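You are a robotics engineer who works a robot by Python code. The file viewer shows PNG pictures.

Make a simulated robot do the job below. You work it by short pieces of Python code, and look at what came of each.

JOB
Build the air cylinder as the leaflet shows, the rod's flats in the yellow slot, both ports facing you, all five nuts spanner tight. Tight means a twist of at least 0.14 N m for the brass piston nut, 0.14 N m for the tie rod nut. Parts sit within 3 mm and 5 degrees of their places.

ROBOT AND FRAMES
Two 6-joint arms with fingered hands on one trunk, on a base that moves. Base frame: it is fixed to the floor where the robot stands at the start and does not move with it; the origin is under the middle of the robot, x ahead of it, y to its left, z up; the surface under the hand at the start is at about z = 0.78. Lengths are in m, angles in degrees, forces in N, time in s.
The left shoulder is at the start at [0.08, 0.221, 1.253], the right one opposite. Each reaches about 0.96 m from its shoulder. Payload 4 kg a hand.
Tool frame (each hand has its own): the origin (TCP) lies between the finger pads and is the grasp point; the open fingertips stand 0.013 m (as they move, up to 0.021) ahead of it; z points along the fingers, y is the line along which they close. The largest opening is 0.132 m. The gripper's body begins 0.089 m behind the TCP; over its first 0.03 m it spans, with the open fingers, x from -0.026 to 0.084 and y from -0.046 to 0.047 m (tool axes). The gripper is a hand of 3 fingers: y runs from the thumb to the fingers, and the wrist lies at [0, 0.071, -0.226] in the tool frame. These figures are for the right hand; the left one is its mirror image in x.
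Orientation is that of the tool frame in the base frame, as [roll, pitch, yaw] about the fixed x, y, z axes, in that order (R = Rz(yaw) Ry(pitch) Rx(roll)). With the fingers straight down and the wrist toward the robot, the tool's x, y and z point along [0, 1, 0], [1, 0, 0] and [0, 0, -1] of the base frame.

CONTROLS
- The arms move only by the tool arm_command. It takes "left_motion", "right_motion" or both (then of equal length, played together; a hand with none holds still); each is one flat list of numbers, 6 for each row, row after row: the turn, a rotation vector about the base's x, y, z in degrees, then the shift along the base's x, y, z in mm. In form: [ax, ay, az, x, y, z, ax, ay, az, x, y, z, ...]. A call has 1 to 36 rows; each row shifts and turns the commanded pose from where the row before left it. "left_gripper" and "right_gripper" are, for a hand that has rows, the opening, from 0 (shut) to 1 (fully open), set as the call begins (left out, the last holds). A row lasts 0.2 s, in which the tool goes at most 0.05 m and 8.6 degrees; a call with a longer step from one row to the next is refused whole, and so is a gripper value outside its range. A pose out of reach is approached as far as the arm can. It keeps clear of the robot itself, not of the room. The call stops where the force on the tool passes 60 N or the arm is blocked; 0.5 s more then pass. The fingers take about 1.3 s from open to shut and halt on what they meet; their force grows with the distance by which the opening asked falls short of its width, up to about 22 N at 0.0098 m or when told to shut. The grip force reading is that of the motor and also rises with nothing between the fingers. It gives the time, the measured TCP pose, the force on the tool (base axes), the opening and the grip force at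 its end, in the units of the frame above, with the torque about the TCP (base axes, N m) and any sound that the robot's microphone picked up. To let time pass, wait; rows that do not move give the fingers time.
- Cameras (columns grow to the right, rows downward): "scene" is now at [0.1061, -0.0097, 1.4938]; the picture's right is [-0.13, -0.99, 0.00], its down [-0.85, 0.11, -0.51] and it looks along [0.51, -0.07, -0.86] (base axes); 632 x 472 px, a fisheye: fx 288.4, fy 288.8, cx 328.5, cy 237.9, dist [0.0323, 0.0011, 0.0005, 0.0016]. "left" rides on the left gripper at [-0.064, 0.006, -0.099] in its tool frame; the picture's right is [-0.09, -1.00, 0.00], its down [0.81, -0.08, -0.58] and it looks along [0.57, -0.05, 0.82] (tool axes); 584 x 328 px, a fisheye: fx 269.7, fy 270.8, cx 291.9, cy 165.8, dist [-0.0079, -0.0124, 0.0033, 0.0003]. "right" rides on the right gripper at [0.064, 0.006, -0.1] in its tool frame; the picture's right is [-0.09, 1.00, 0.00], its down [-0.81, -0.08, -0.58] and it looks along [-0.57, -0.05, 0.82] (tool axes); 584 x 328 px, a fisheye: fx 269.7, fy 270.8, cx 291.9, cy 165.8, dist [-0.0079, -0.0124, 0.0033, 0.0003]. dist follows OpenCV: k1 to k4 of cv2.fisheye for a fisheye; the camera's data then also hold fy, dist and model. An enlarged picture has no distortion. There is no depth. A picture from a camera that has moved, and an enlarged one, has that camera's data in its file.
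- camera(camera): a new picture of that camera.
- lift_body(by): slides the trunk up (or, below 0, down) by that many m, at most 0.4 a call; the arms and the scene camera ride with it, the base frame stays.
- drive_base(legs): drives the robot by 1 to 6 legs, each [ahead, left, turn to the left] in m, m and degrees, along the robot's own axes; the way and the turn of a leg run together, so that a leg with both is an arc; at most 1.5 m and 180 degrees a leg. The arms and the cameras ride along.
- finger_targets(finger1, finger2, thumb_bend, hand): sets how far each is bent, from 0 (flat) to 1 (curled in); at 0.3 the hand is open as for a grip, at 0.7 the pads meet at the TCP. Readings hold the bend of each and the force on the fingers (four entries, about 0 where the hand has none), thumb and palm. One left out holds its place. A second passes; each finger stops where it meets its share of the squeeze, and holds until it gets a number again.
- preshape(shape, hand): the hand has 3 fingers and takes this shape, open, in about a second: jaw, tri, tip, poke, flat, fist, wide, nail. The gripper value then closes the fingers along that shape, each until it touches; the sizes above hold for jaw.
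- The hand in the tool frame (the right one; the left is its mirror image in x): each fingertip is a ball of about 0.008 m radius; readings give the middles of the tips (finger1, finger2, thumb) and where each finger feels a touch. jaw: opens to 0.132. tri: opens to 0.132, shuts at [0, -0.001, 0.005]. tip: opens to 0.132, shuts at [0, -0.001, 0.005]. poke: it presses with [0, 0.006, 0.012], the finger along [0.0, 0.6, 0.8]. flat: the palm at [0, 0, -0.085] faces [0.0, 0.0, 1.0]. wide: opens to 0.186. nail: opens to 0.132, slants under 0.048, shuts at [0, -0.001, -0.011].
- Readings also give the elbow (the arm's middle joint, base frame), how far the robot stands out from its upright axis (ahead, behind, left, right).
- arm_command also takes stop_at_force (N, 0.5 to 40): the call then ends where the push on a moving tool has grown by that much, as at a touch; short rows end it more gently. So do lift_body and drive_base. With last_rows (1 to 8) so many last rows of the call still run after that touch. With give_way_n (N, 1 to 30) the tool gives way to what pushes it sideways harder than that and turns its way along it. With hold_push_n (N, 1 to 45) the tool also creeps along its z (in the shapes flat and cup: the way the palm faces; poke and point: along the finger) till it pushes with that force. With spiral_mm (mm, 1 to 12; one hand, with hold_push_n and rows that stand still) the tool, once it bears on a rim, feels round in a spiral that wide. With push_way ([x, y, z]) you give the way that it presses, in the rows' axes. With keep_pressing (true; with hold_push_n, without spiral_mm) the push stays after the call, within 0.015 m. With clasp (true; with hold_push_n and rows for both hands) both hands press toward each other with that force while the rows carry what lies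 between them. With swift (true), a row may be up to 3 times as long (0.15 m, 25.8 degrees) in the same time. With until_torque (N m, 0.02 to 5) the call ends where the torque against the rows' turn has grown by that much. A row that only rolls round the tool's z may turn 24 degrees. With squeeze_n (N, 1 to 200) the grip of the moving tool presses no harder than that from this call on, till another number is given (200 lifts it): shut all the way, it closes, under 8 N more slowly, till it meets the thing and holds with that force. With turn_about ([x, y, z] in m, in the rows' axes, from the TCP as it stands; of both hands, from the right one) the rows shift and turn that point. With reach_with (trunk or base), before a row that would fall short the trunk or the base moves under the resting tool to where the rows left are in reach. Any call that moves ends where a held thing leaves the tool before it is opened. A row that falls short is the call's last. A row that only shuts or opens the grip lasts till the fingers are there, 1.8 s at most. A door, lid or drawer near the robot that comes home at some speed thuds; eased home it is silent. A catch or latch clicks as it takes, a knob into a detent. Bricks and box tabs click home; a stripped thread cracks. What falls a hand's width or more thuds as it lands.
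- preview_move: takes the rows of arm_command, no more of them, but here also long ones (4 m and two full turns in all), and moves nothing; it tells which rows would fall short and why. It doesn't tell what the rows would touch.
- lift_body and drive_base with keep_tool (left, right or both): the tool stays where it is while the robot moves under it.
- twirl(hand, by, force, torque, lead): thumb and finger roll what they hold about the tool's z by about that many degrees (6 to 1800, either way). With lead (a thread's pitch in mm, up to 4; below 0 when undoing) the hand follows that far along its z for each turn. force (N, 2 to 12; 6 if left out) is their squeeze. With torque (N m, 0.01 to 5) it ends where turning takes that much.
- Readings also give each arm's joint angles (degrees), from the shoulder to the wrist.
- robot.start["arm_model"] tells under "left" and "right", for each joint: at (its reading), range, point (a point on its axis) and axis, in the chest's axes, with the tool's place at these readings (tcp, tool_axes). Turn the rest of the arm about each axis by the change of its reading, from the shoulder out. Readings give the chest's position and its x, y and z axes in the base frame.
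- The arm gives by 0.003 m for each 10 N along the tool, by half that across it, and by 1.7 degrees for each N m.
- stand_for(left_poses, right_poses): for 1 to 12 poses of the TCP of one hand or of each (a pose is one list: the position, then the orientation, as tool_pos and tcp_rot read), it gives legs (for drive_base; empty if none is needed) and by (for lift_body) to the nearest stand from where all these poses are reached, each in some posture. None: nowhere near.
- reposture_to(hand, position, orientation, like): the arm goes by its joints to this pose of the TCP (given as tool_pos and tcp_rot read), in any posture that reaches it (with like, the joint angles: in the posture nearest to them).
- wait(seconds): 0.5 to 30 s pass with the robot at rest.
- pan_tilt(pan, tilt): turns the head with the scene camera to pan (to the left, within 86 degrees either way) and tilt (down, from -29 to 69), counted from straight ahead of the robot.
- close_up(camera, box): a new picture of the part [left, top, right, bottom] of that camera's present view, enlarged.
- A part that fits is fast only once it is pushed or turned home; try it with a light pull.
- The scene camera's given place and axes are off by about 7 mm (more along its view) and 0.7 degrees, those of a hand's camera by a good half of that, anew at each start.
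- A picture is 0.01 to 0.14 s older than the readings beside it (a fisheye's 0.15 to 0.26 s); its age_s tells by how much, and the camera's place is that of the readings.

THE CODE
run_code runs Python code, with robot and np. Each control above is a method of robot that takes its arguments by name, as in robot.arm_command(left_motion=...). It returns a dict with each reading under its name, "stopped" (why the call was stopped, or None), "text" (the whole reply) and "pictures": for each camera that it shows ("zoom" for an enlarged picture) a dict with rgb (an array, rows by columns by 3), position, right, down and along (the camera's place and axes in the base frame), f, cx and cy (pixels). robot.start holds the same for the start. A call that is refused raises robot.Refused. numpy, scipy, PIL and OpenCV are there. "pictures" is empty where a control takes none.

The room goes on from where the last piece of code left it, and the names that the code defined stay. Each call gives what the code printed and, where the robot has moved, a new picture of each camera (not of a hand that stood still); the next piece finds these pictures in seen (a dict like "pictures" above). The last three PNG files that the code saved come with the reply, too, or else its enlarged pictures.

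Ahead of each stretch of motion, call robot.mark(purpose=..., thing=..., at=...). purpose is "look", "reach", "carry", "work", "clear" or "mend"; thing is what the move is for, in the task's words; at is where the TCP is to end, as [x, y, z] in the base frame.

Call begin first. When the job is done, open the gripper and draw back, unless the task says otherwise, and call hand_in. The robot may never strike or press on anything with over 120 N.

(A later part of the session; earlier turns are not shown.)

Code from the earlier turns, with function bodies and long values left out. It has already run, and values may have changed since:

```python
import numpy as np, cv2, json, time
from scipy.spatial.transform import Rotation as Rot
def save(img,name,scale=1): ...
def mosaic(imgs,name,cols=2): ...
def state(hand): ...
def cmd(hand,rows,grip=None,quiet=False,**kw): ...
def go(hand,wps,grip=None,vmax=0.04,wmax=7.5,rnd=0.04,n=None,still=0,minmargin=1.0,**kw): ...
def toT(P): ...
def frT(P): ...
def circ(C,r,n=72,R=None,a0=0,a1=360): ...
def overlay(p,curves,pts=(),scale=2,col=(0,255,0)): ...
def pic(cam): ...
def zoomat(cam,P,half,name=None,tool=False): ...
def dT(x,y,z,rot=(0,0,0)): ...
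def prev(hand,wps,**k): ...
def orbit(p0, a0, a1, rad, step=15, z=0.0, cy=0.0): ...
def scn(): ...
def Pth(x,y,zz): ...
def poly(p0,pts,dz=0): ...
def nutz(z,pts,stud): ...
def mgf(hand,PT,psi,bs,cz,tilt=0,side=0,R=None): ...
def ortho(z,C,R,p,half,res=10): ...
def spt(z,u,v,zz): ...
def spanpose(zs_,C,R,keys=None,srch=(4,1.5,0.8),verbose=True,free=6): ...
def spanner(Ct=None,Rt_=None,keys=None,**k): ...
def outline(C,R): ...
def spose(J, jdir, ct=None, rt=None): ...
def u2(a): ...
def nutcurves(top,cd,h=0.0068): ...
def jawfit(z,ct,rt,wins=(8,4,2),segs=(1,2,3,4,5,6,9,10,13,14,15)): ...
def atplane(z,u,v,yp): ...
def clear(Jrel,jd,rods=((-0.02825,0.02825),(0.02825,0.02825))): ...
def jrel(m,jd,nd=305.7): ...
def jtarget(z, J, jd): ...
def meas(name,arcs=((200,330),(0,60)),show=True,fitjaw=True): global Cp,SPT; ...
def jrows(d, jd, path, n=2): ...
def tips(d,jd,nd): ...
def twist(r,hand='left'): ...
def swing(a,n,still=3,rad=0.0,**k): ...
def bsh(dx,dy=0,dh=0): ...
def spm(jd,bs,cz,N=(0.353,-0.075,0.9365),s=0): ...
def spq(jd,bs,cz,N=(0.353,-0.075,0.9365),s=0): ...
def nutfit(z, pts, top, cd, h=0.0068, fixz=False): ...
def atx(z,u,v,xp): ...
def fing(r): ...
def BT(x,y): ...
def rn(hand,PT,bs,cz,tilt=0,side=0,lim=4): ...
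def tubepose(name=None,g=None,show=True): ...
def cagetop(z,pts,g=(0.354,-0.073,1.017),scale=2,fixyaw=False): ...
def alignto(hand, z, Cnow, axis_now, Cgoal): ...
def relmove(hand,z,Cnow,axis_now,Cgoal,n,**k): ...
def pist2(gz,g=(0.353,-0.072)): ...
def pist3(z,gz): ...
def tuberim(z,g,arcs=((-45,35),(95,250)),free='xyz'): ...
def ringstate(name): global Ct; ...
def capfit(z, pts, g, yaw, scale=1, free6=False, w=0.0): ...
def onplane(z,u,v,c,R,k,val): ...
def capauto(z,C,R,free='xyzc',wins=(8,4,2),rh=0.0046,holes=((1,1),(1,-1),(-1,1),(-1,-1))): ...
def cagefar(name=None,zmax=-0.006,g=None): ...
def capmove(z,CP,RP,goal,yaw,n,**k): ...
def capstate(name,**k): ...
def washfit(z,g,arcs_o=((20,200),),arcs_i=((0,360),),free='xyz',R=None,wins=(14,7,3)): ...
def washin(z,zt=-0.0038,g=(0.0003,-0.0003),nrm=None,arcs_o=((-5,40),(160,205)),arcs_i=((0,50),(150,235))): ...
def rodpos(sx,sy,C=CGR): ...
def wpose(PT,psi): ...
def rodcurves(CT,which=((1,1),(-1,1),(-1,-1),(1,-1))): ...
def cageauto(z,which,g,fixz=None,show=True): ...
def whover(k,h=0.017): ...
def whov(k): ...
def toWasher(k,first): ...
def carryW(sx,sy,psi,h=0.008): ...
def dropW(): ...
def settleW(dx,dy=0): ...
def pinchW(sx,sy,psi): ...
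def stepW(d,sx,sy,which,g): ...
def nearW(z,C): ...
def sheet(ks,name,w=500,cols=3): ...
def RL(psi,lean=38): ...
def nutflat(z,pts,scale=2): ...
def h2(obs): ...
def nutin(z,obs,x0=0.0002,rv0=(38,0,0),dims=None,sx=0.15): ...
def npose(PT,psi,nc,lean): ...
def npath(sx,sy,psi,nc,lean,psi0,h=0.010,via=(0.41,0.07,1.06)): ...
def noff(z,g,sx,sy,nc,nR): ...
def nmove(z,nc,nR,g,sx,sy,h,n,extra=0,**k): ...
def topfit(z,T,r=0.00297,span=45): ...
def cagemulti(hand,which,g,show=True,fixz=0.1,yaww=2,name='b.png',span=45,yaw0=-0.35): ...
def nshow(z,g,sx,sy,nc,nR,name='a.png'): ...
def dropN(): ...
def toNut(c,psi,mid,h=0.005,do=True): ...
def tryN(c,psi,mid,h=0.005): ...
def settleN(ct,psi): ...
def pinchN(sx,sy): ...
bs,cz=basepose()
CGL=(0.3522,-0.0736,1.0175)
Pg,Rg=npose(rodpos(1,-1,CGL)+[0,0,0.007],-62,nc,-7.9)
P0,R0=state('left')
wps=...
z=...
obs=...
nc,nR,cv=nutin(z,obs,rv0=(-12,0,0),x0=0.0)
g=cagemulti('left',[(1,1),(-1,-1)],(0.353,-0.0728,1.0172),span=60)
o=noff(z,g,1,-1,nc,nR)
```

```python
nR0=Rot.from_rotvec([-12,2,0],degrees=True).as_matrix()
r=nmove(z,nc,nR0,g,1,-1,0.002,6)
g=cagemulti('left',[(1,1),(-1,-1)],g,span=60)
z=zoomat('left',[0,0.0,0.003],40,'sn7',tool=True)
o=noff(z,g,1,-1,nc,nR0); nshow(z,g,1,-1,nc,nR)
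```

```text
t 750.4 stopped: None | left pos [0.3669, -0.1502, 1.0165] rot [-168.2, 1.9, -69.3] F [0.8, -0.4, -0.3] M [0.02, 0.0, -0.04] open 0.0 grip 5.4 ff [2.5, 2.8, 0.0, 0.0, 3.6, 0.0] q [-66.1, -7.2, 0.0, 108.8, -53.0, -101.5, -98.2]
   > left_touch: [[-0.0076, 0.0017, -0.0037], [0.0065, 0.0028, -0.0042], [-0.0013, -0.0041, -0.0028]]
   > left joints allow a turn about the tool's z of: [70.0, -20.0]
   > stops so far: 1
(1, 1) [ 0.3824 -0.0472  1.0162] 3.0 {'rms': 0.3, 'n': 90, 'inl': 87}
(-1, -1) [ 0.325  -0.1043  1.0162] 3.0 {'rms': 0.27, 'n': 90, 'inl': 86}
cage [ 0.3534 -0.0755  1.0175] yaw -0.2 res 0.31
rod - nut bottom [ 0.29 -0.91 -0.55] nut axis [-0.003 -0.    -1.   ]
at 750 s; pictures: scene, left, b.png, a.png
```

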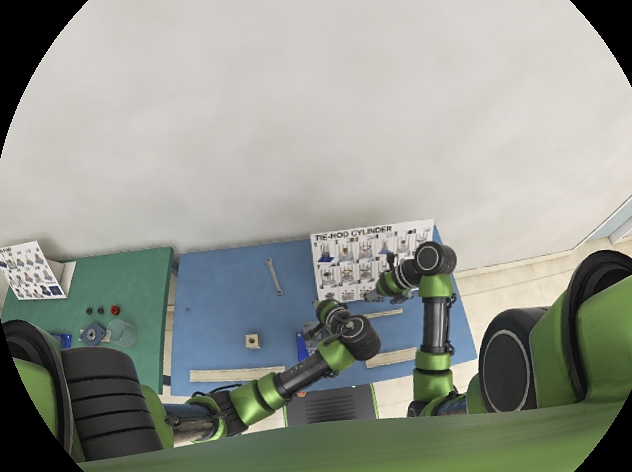

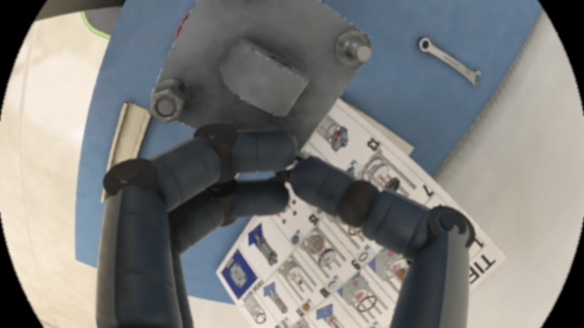

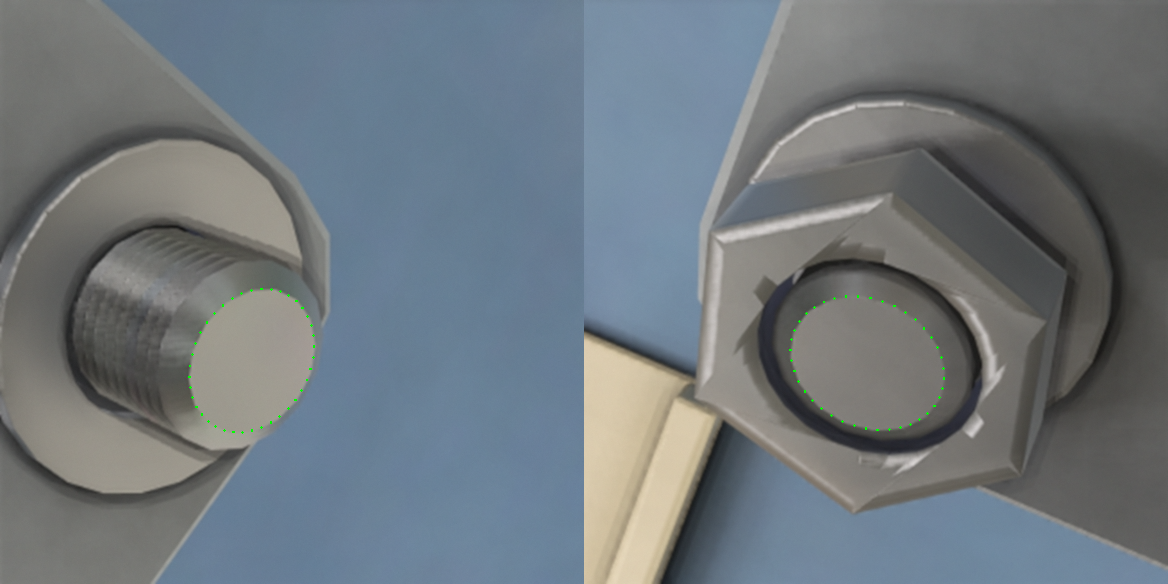

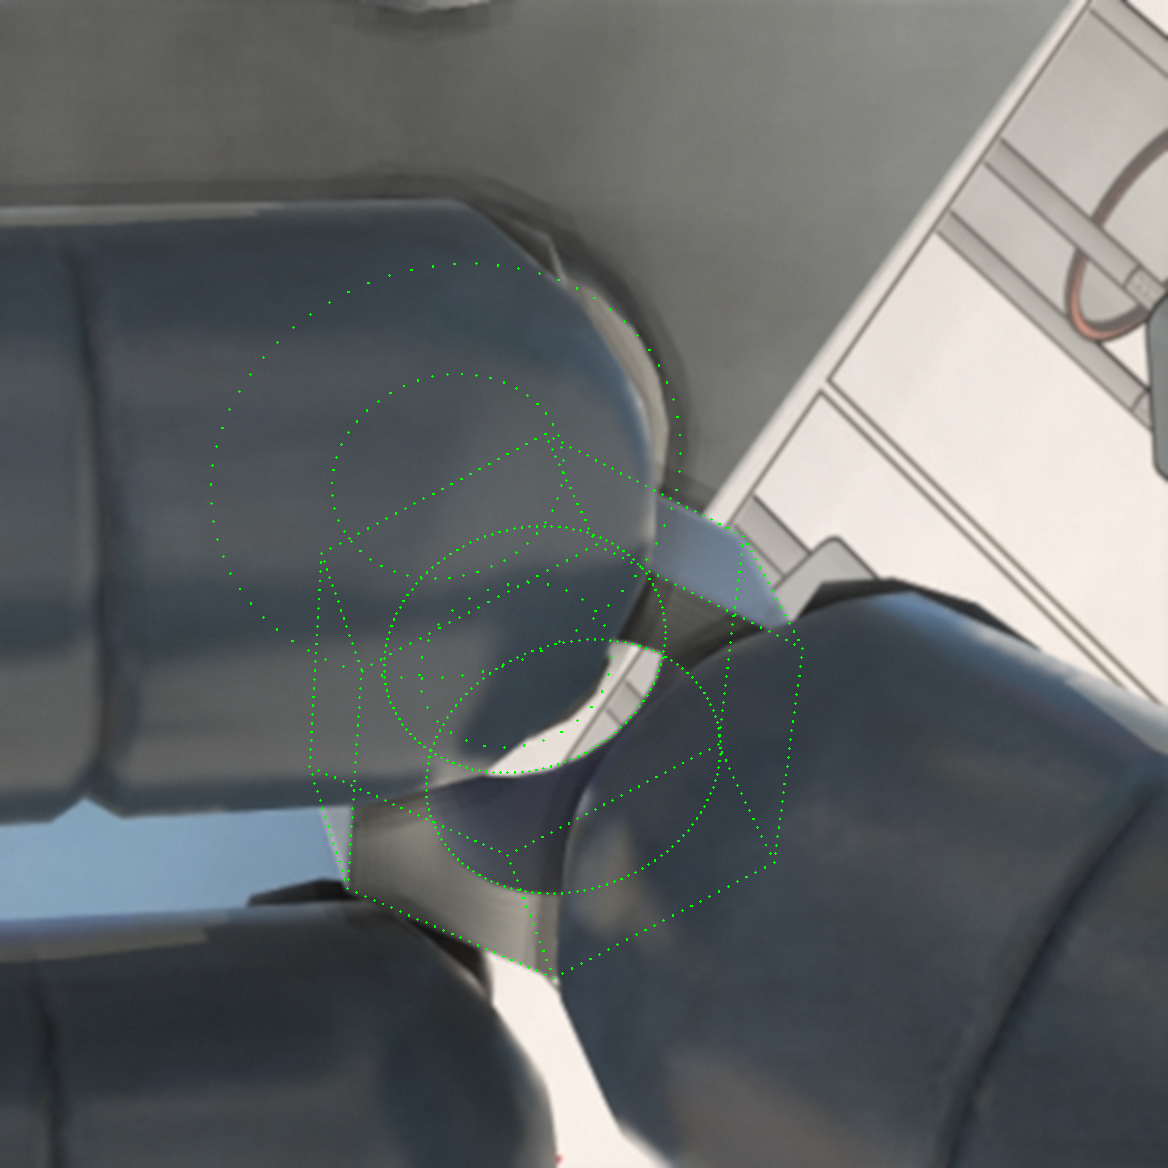

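```python
r=cmd('left',dT(0.2,-0.6,0)+dT(0,0,-0.7)+dT(0,0,-1)*5,stop_at_force=3)
g=cagemulti('left',[(1,1),(-1,-1)],g,span=60)
z=zoomat('left',[0,0.0,0.003],40,'sn8',tool=True)
o=noff(z,g,1,-1,nc,nR0); nshow(z,g,1,-1,nc,nR)
```

```text
t 752.2 stopped: None | left pos [0.3669, -0.1495, 1.0124] rot [-168.2, 1.9, -69.2] F [0.2, 0.1, -0.3] M [-0.01, 0.04, -0.01] open 0.0001 grip 4.8 ff [3.3, 4.3, 0.0, 0.0, 4.5, 0.0] q [-66.0, -7.2, 0.0, 107.9, -52.9, -100.9, -97.4]
   > left_touch: [[-0.0071, 0.003, -0.0029], [0.0066, 0.002, -0.0035], [-0.001, -0.0055, -0.0032]]
   > left joints allow a turn about the tool's z of: [70.0, -20.0]
   > stops so far: 1
(1, 1) [ 0.3832 -0.0474  1.0175] 3.0 {'rms': 0.28, 'n': 90, 'inl': 88}
(-1, -1) [ 0.3257 -0.1043  1.0175] 3.0 {'rms': 0.29, 'n': 90, 'inl': 86}
cage [ 0.3541 -0.0756  1.0186] yaw -0.28 res 0.15
rod - nut bottom [ 0.06 -0.23  5.54] nut axis [-0.002 -0.002 -1.   ]
at 752 s; pictures: scene, left, b.png, a.png
```

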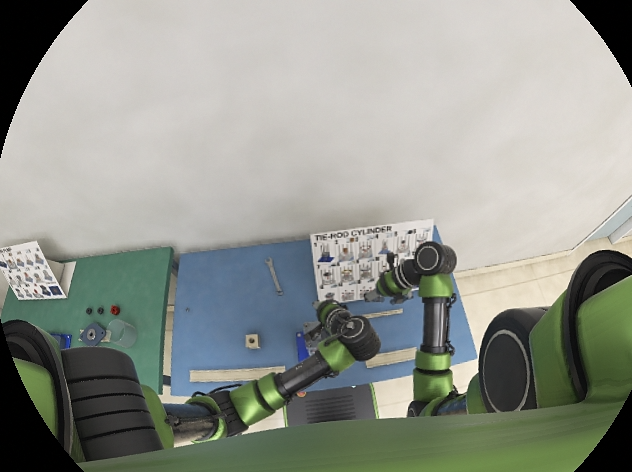

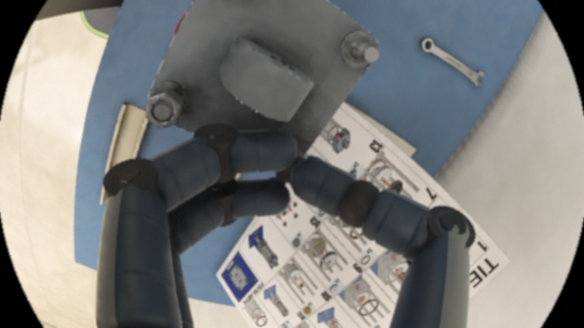

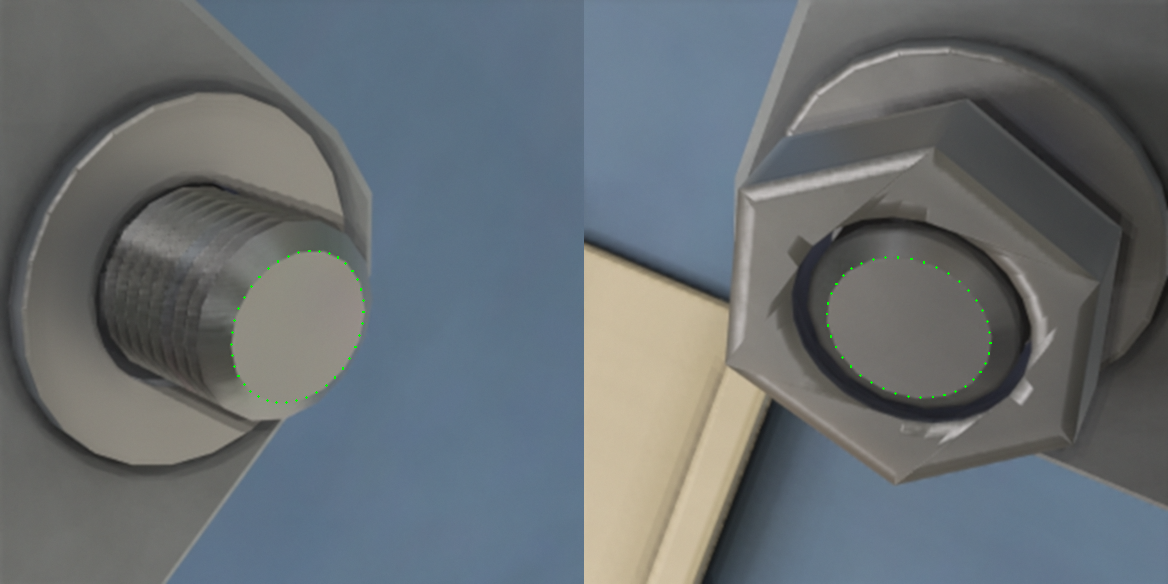

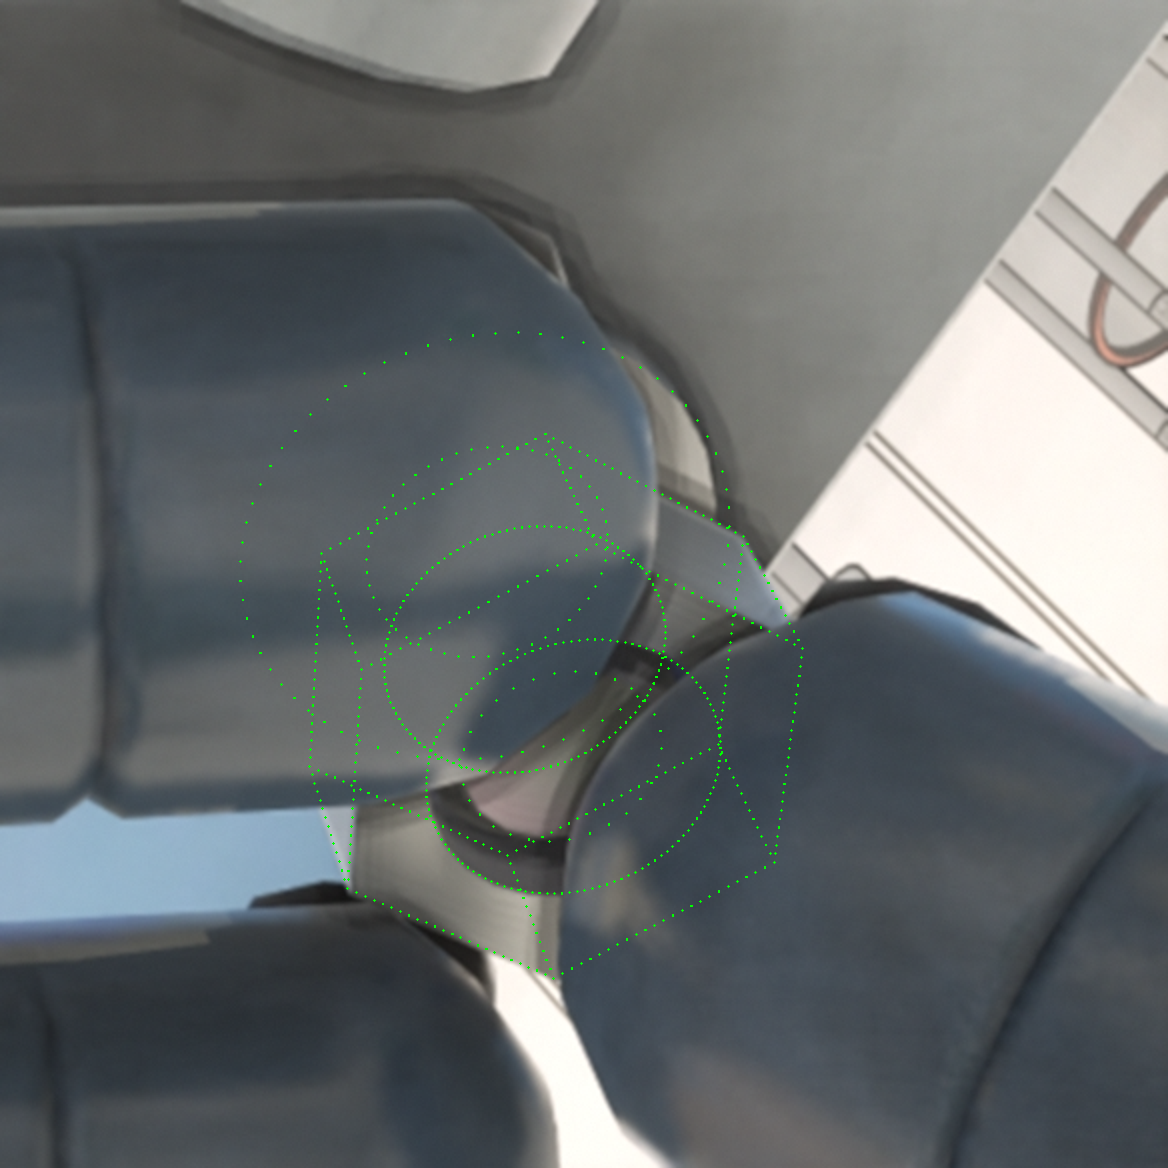

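```python
P0=state('left')[0]
robot.mark(purpose='clear',thing='tie rod nut',at=[float(x) for x in P0+[0,0,0.03]])
r=cmd('left',dT(0,0,-0.5)+dT(0,0,0)*2+dT(0,0,2)+dT(0,0,4)+dT(0,0,7)+dT(0,0,8),grip=0.11,squeeze_n=200)
z=zoomat('left',frT(rodpos(1,-1,g)),40,'nd'); save(z['rgb'],'a.png',2)
TB=np.array([0,-0.061,0.004])
def thpose(PT,psi,lean=0): R=RL(psi,lean); return frT(PT)-R@TB,R
for psi in (245,255,260,270,280):
    Pg,Rg=thpose(rodpos(1,-1,CGL)+[0.015,0,-0.002],psi)
    print(psi,mgf('left',toT(Pg),psi,bs,cz),mgf('left',toT(Pg)+[-0.015,0.02,0.035],psi,bs,cz),prev('left',[(Pg+[0,0,0.035],Rg),(Pg,Rg)])[2])
```

```text
t 754.8 stopped: None | left pos [0.3674, -0.1499, 1.0307] rot [-168.2, 1.9, -69.2] F [-0.9, -0.1, 1.5] M [-0.02, -0.02, -0.02] open 0.0143 grip 0.1 ff [0.1, 0.0, 0.1, 0.0, 0.0, 0.0] q [-66.0, -6.9, 0.0, 111.0, -53.4, -102.9, -100.1]
   > left joints allow a turn about the tool's z of: [70.0, -20.0]
   > stops so far: 1
245 (22, [-56, -23, 125, -21, -68, -148]) (13, [-56, -26, 134, -20, -72, -149]) every row is in reach
255 (23, [-60, -21, 124, -28, -74, -134]) (15, [-61, -24, 132, -28, -79, -136]) every row is in reach
260 (24, [-62, -19, 123, -31, -78, -129]) (16, [-63, -22, 131, -31, -83, -131]) every row is in reach
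270 (27, [-65, -16, 120, -36, -85, -119]) (18, [-66, -19, 129, -36, -90, -121]) every row is in reach
280 (22, [-66, -13, 118, -39, -93, -110]) (17, [-67, -16, 126, -39, -98, -113]) every row is in reach
at 755 s; pictures: scene, left, a.png
```

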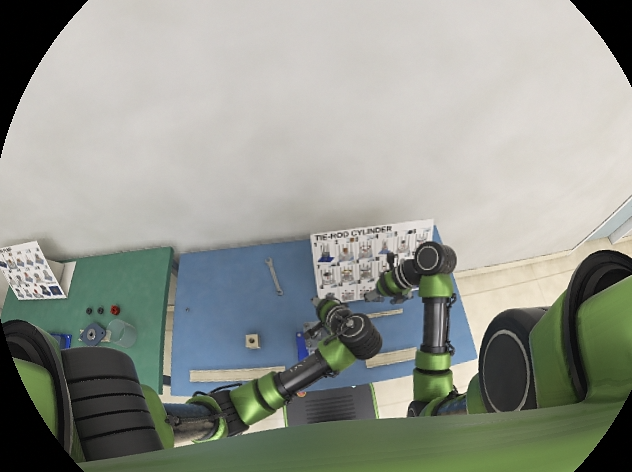

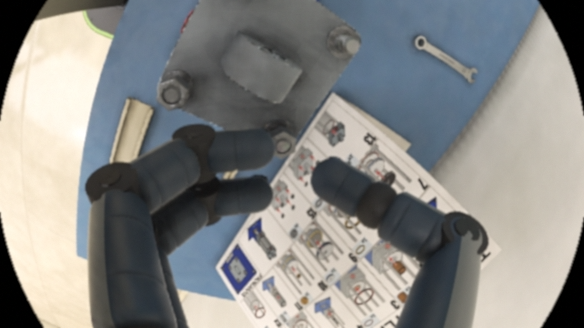

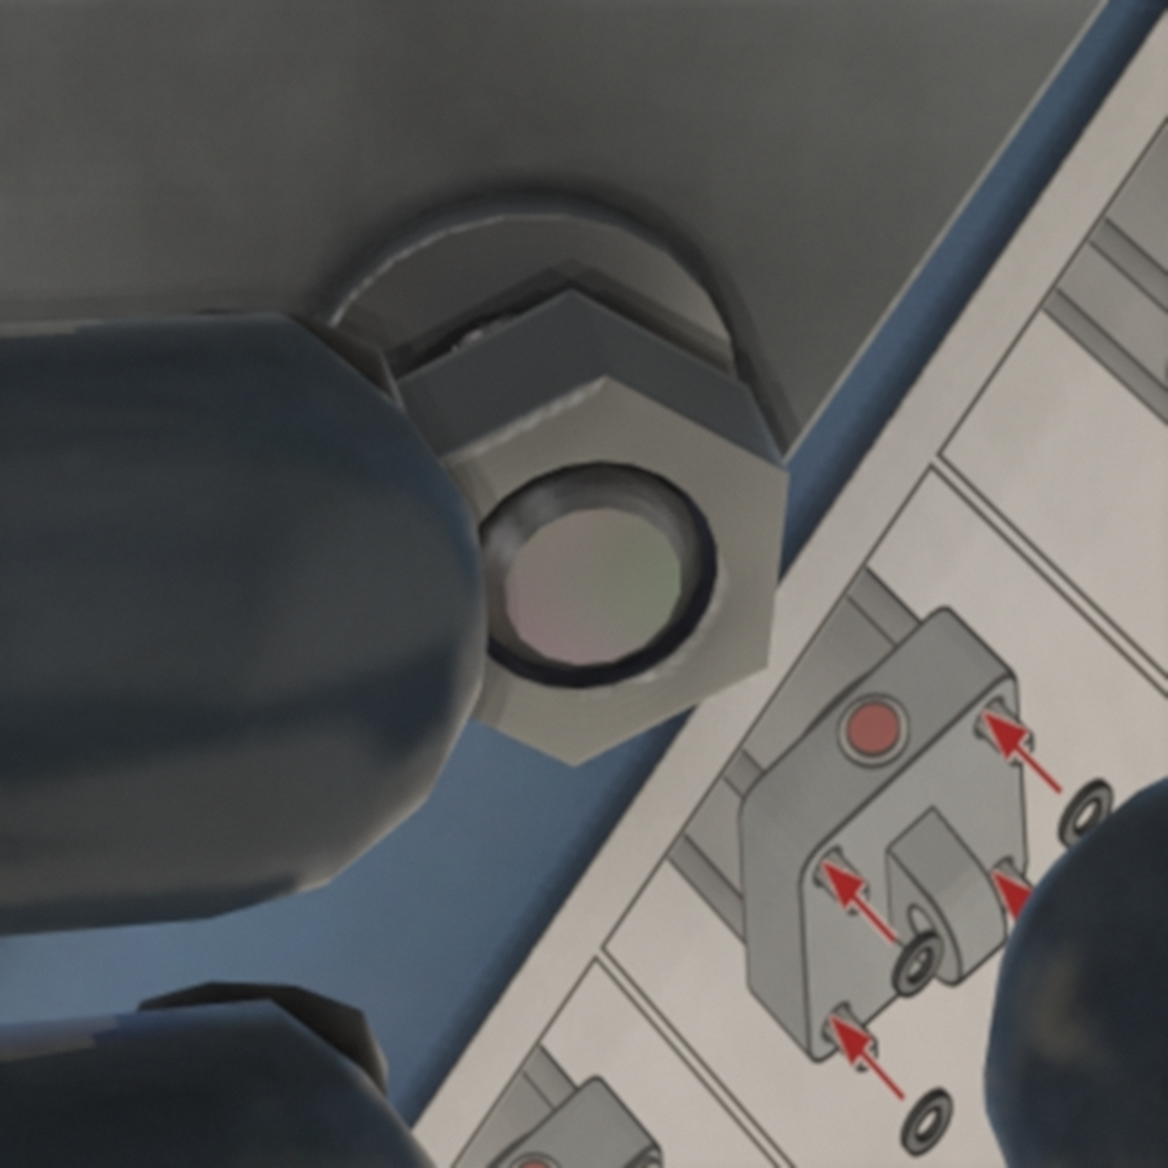

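```python
class TS: pass
T_=TS(); T_.hand='left'; T_.psi=255; T_.sx,T_.sy=1,-1; T_.lean=0
def axes(T):
    n=u2(T.psi+90); s=u2(T.psi); return s,n
def tpose(T,s_,n_,zz,g):
    s,n=axes(T); rp=rodpos(T.sx,T.sy,g); return thpose(rp+s*s_/1000+n*n_/1000+[0,0,zz/1000],T.psi,T.lean)
def tmeas(T,g,which,tip=None,**k):
    g=cagemulti(T.hand,which,g,**k); z=zoomat(T.hand,frT(rodpos(T.sx,T.sy,g)),48,'ts'); P,R=z['tool']
    d=toT(P+R@(TB if tip is None else tip)-frT(rodpos(T.sx,T.sy,g)))*1000; s,n=axes(T); T.pc=np.array([d@s,d@n,d[2]]); print('thumb s,n,z',T.pc.round(1)); return g,z
g=np.array([0.3530,-0.0742,1.0175])
Pg,Rg=tpose(T_,-20,2,5,g); P0,R0=state('left')
robot.mark(purpose='reach',thing='tie rod nut',at=[float(x) for x in Pg-[0,0,0.006]])
wps=[(P0+[0,0,0.022],None),(Pg+[0,0,0.03],Rg),(Pg,Rg)]
o=prev('left',wps,vmax=0.02,rnd=0.012); print(o)
r=go('left',[(P0+frT([-0.006,0.004,0.02]),RL(285,-8))],vmax=0.012)
r=go('left',wps[1:],grip=0.79,vmax=0.015,rnd=0.01); print(r['left_fingertips'])
p=pic('left'); save(overlay(p,rodcurves(g)),'c.png')
```

```text
((np.float64(11.3), np.float64(6.9), array([ -59.,  -24.,    0.,  127.,  -28.,  -74., -135.])), 9, 'every row is in reach')
t 756.6 stopped: None | left pos [0.3614, -0.1431, 1.0512] rot [-171.8, 0.1, -82.5] F [-0.1, 0.0, -0.3] M [-0.03, 0.0, 0.01] open 0.0144 grip 0.0 ff [0.0, 0.0, 0.0, 0.0, 0.0, 0.1] q [-64.0, -12.1, 0.0, 120.2, -47.1, -93.9, -110.9]
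   > left joints allow a turn about the tool's z of: [50.0, -30.0]
   > stops so far: 1
t 758.4 stopped: None | left pos [0.3174, -0.1108, 1.0259] rot [-180.0, -0.2, -112.4] F [0.4, -0.3, -0.5] M [-0.02, 0.02, -0.01] open 0.1041 grip 0.0 ff [0.1, 0.1, 0.1, 0.1, 0.0, 0.1] q [-60.1, -24.0, 0.0, 127.2, -28.2, -74.4, -134.2]
   > left joints allow a turn about the tool's z of: [30.0, -60.0]
   > stops so far: 1
[[-0.0125, 0.0596, 0.005], [0.0125, 0.0604, 0.0061], [0.0001, -0.0617, 0.0038]]
at 758 s; pictures: scene, left, c.png
```

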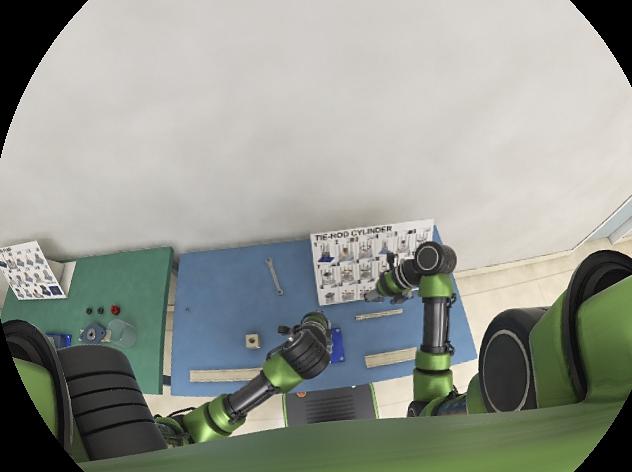

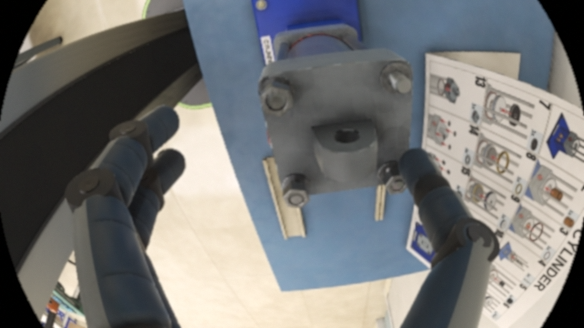

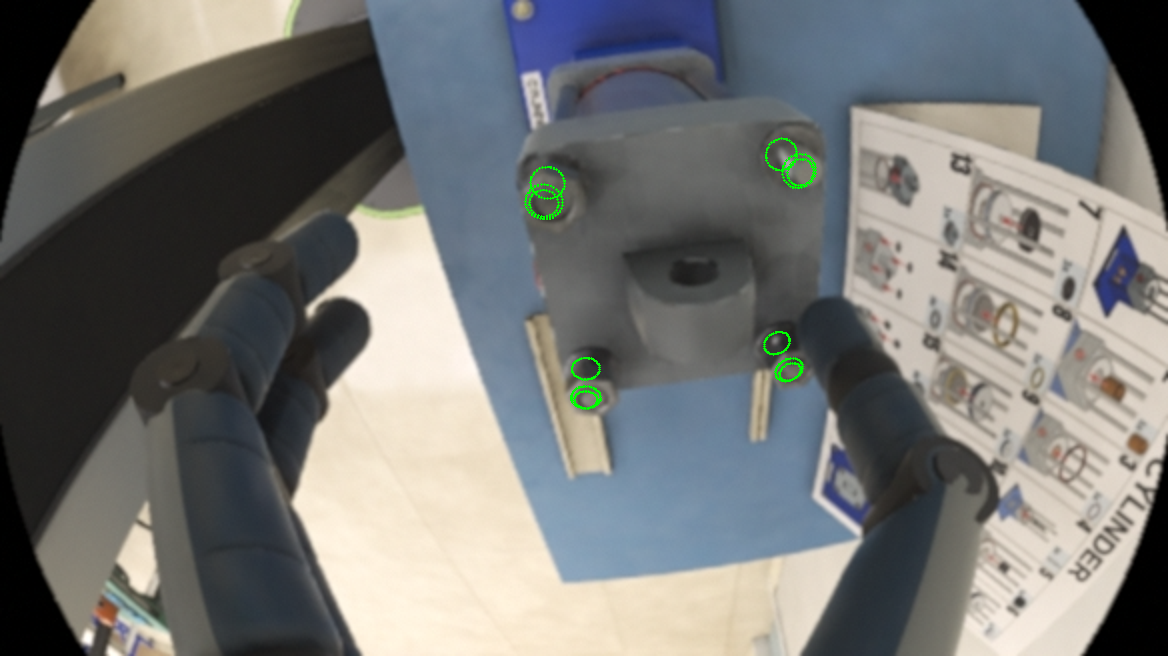

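```python
ALL=[(1,1),(-1,1),(-1,-1),(1,-1)]
g,z=tmeas(T_,g,ALL,span=60)
P,R=z['tool']; Tb=P+R@TB
v=Tb-np.array(z['position']); v/=np.linalg.norm(v); Rv=Rot.align_vectors([v],[[0,0,1]])[0].as_matrix()
save(overlay(z,[circ(Tb,0.008,60,Rv)]+rodcurves(g,[(1,-1)])),'a.png')
```

```text
(1, 1) [ 0.3834 -0.0467  1.0175] 2.97 {'rms': 0.28, 'n': 87, 'inl': 85}
(-1, 1) [ 0.3267 -0.0465  1.0175] 2.97 {'rms': 0.33, 'n': 88, 'inl': 82}
(-1, -1) [ 0.3266 -0.103   1.0175] 2.98 {'rms': 0.24, 'n': 90, 'inl': 85}
(1, -1) [ 0.3831 -0.1031  1.0175] 2.98 {'rms': 0.24, 'n': 88, 'inl': 82}
cage [ 0.3549 -0.0748  1.0176] yaw -0.19 res 0.44
thumb s,n,z [-17.9   0.9   5.7]
at 758 s; pictures: a.png
```

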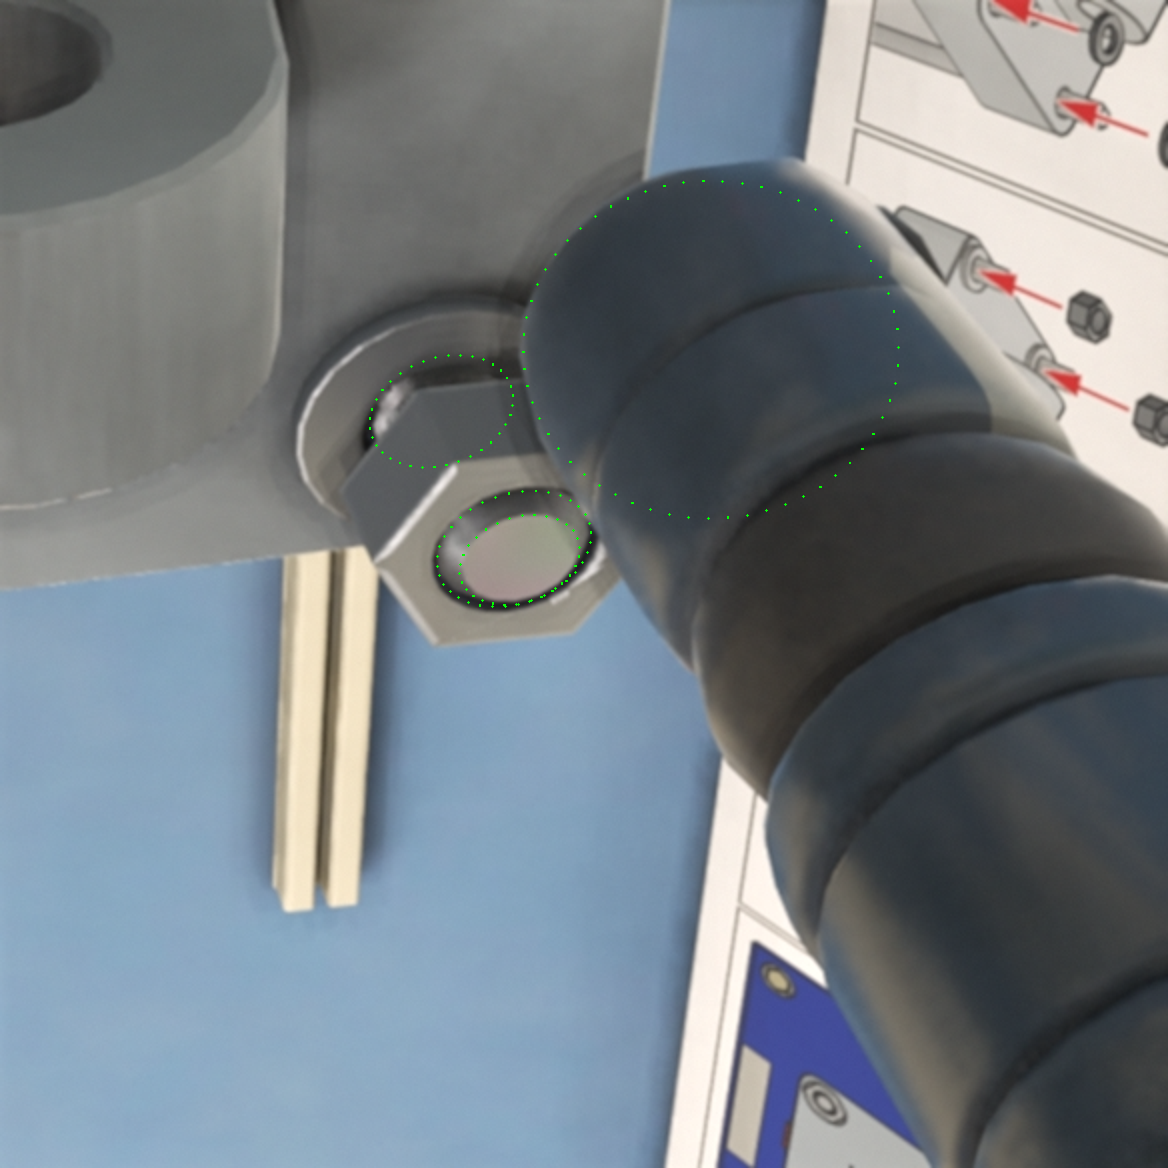

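```python
def tpath(T,pts,zz=None,**k):
    s,n=axes(T); rows=[]; p=T.pc.copy()
    for q in pts:
        q=np.array([q[0],q[1],q[2] if len(q)>2 else (p[2] if zz is None else zz)],float); d=q-p
        rows+=dT(*(s*d[0]+n*d[1]+[0,0,d[2]])); p=q
    r=cmd(T.hand,rows,quiet=True,**k); T.pc=p; F=toT(r[T.hand+'_force'])
    print('t',r['clock'],'cmd',p.round(1),'F s,n,z',np.round([F@s,F@n,F[2]],1),'thumb',(np.array(r[T.hand+'_fingertips'][2])*1000).round(1),'ff',r[T.hand+'_finger forces'][4],r['stopped'])
    return r
def tz(T,g,half=30): return zoomat(T.hand,frT(rodpos(T.sx,T.sy,g)),half)['rgb']
robot.mark(purpose='work',thing='run the tie rod nut down',at=[float(x) for x in state('left')[0]])
r=tpath(T_,[(-18.5,0.9,2),(-18,1,-1.8),(-15.5,1.5),(-13,2.5)],stop_at_force=10); ims=[tz(T_,g)]
for seg in ([(-11,4.3),(-8,5)],[(-4.5,4.6),(0,3.6)],[(4.5,2.2),(8,0.5)],[(11,-1.6),(12.5,-3.5)]):
    if r['stopped']: break
    r=tpath(T_,seg,stop_at_force=12); ims.append(tz(T_,g))
mosaic(ims,'a.png',3)
```

```text
t 759.6 cmd [-13.    2.5  -1.8] F s,n,z [-1.6 -0.6 -0.1] thumb [  0.1 -61.7   3.8] ff 1.7 None
t 760.7 cmd [-8.   5.  -1.8] F s,n,z [-4.8  2.4 -0.5] thumb [  0.1 -62.9   4.2] ff 4.9 None
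t 761.8 cmd [ 0.   3.6 -1.8] F s,n,z [-3.6  9.8 -1.1] thumb [ -0.2 -67.2   3.3] ff 10.0 None
t 763.2 cmd [ 8.   0.5 -1.8] F s,n,z [ 1.2 -2.4  0.3] thumb [  0.  -46.8   6.4] ff 2.9 None
t 765.5 cmd [12.5 -3.5 -1.8] F s,n,z [ 1.7 -1.9  1.2] thumb [  0.3 -53.9   5.2] ff 2.4 None
at 766 s; pictures: scene, left, a.png
```

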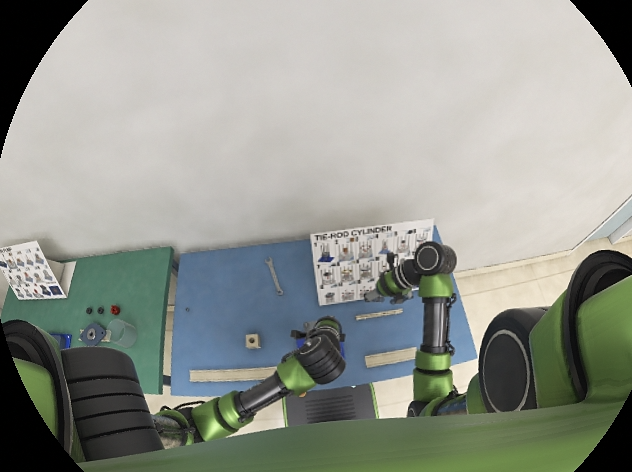

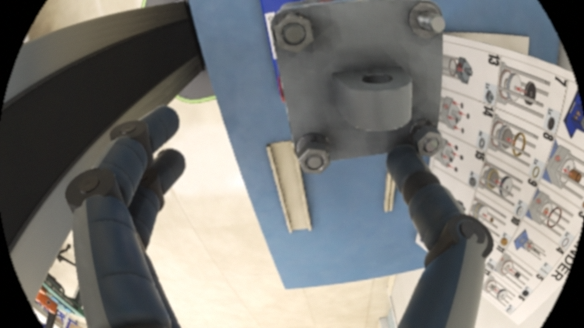

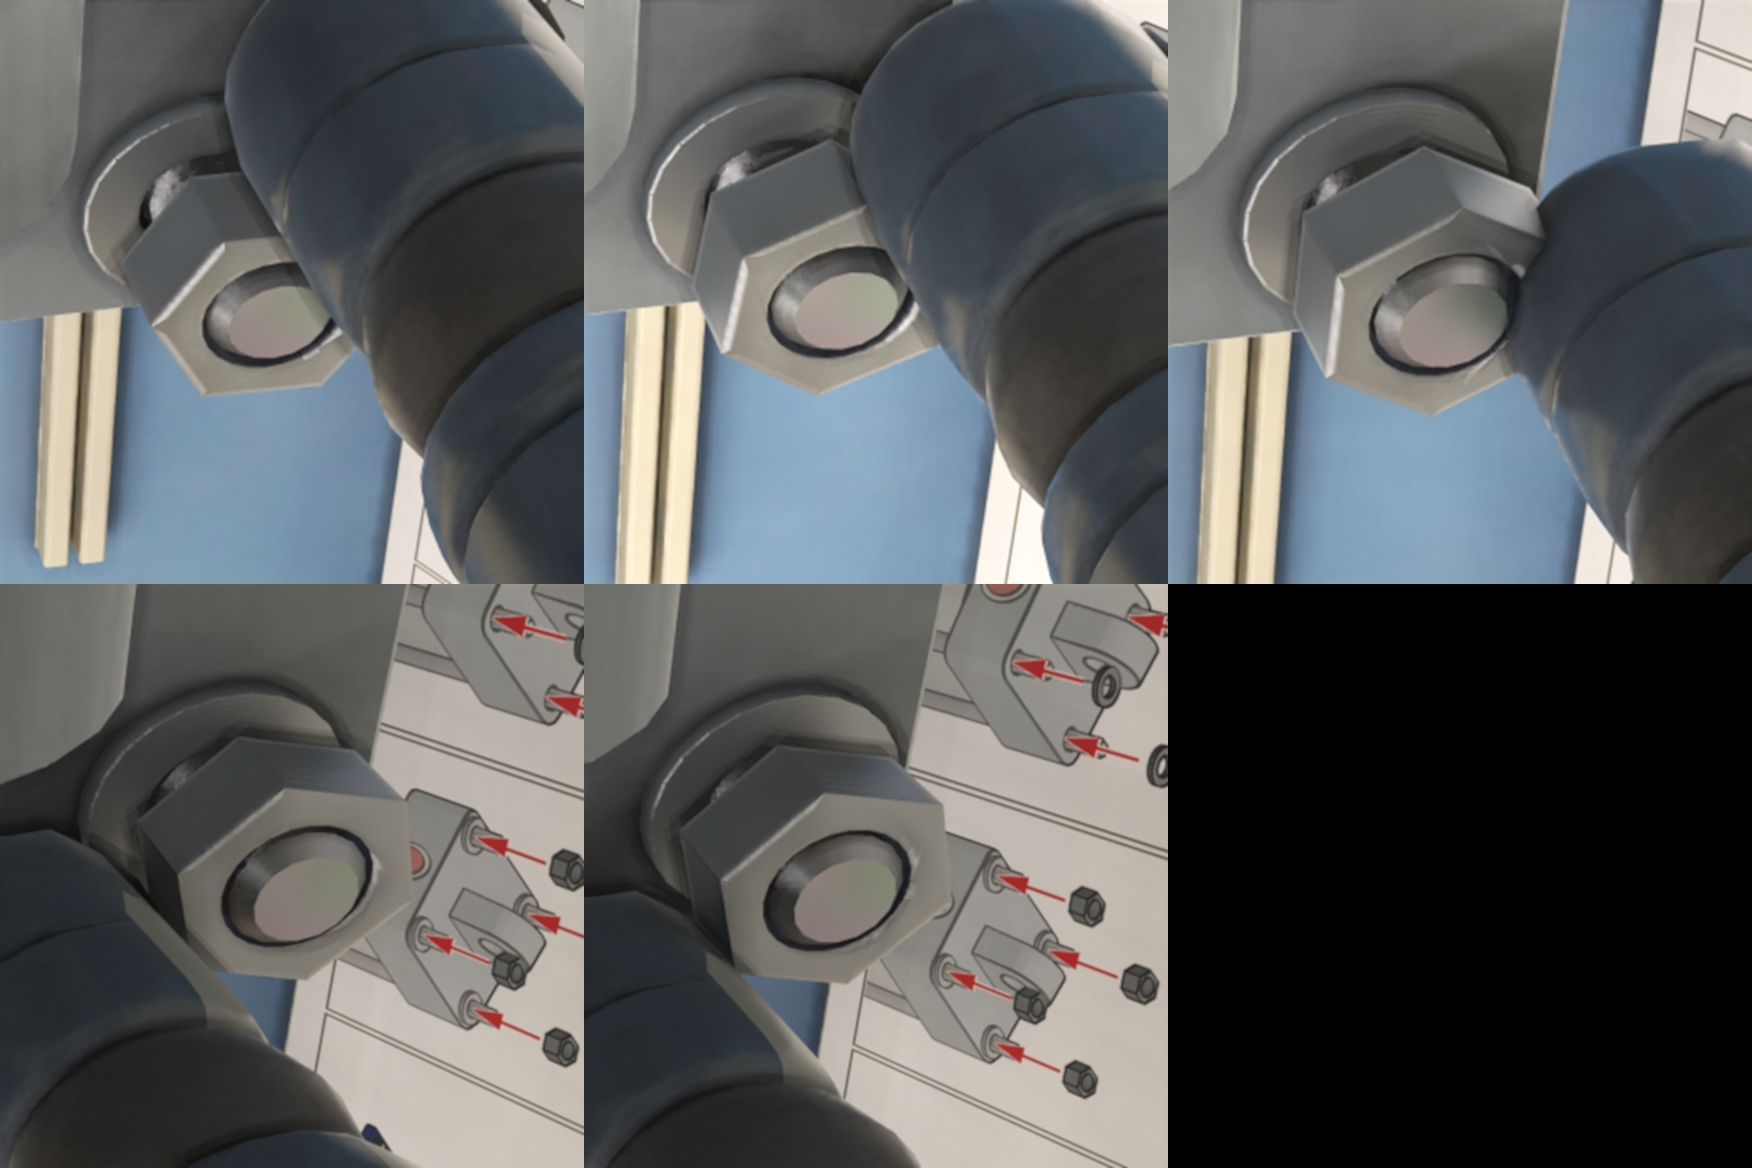

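```python
def arc(R,a0,a1,n): return [(R*np.sin(np.radians(a)),R*np.cos(np.radians(a))) for a in np.linspace(a0,a1,n)]
BACK=[(17,-2),(20,6),(14,18),(0,23),(-14,18),(-19.5,5),(-15,-1)]
r=tpath(T_,BACK,stop_at_force=12); ims=[tz(T_,g)]
A=arc(9.7,-92,100,9)
for seg in (A[:3],A[3:5],A[5:7],A[7:]):
    if r['stopped']: break
    r=tpath(T_,seg,stop_at_force=12); ims.append(tz(T_,g))
mosaic(ims,'a.png',3)
```

```text
t 769.8 cmd [-15.   -1.   -1.8] F s,n,z [0.5 0.1 0.8] thumb [  0.3 -61.    3.7] ff 0.1 None
t 771.1 cmd [-6.7  7.  -1.8] F s,n,z [-3.1  2.  -0.2] thumb [  0.6 -63.1   3.9] ff 3.4 None
t 772.3 cmd [ 0.7  9.7 -1.8] F s,n,z [-2.2  3.1  1.2] thumb [ -0.4 -62.9   4.5] ff 3.5 None
t 773.4 cmd [ 7.6  6.  -1.8] F s,n,z [1.5 3.2 0.6] thumb [ -0.4 -62.9   4.5] ff 4.2 None
t 774.6 cmd [ 9.6 -1.7 -1.8] F s,n,z [3.8 0.3 0.8] thumb [  0.3 -57.4   5.2] ff 3.7 None
at 775 s; pictures: scene, a.png
```

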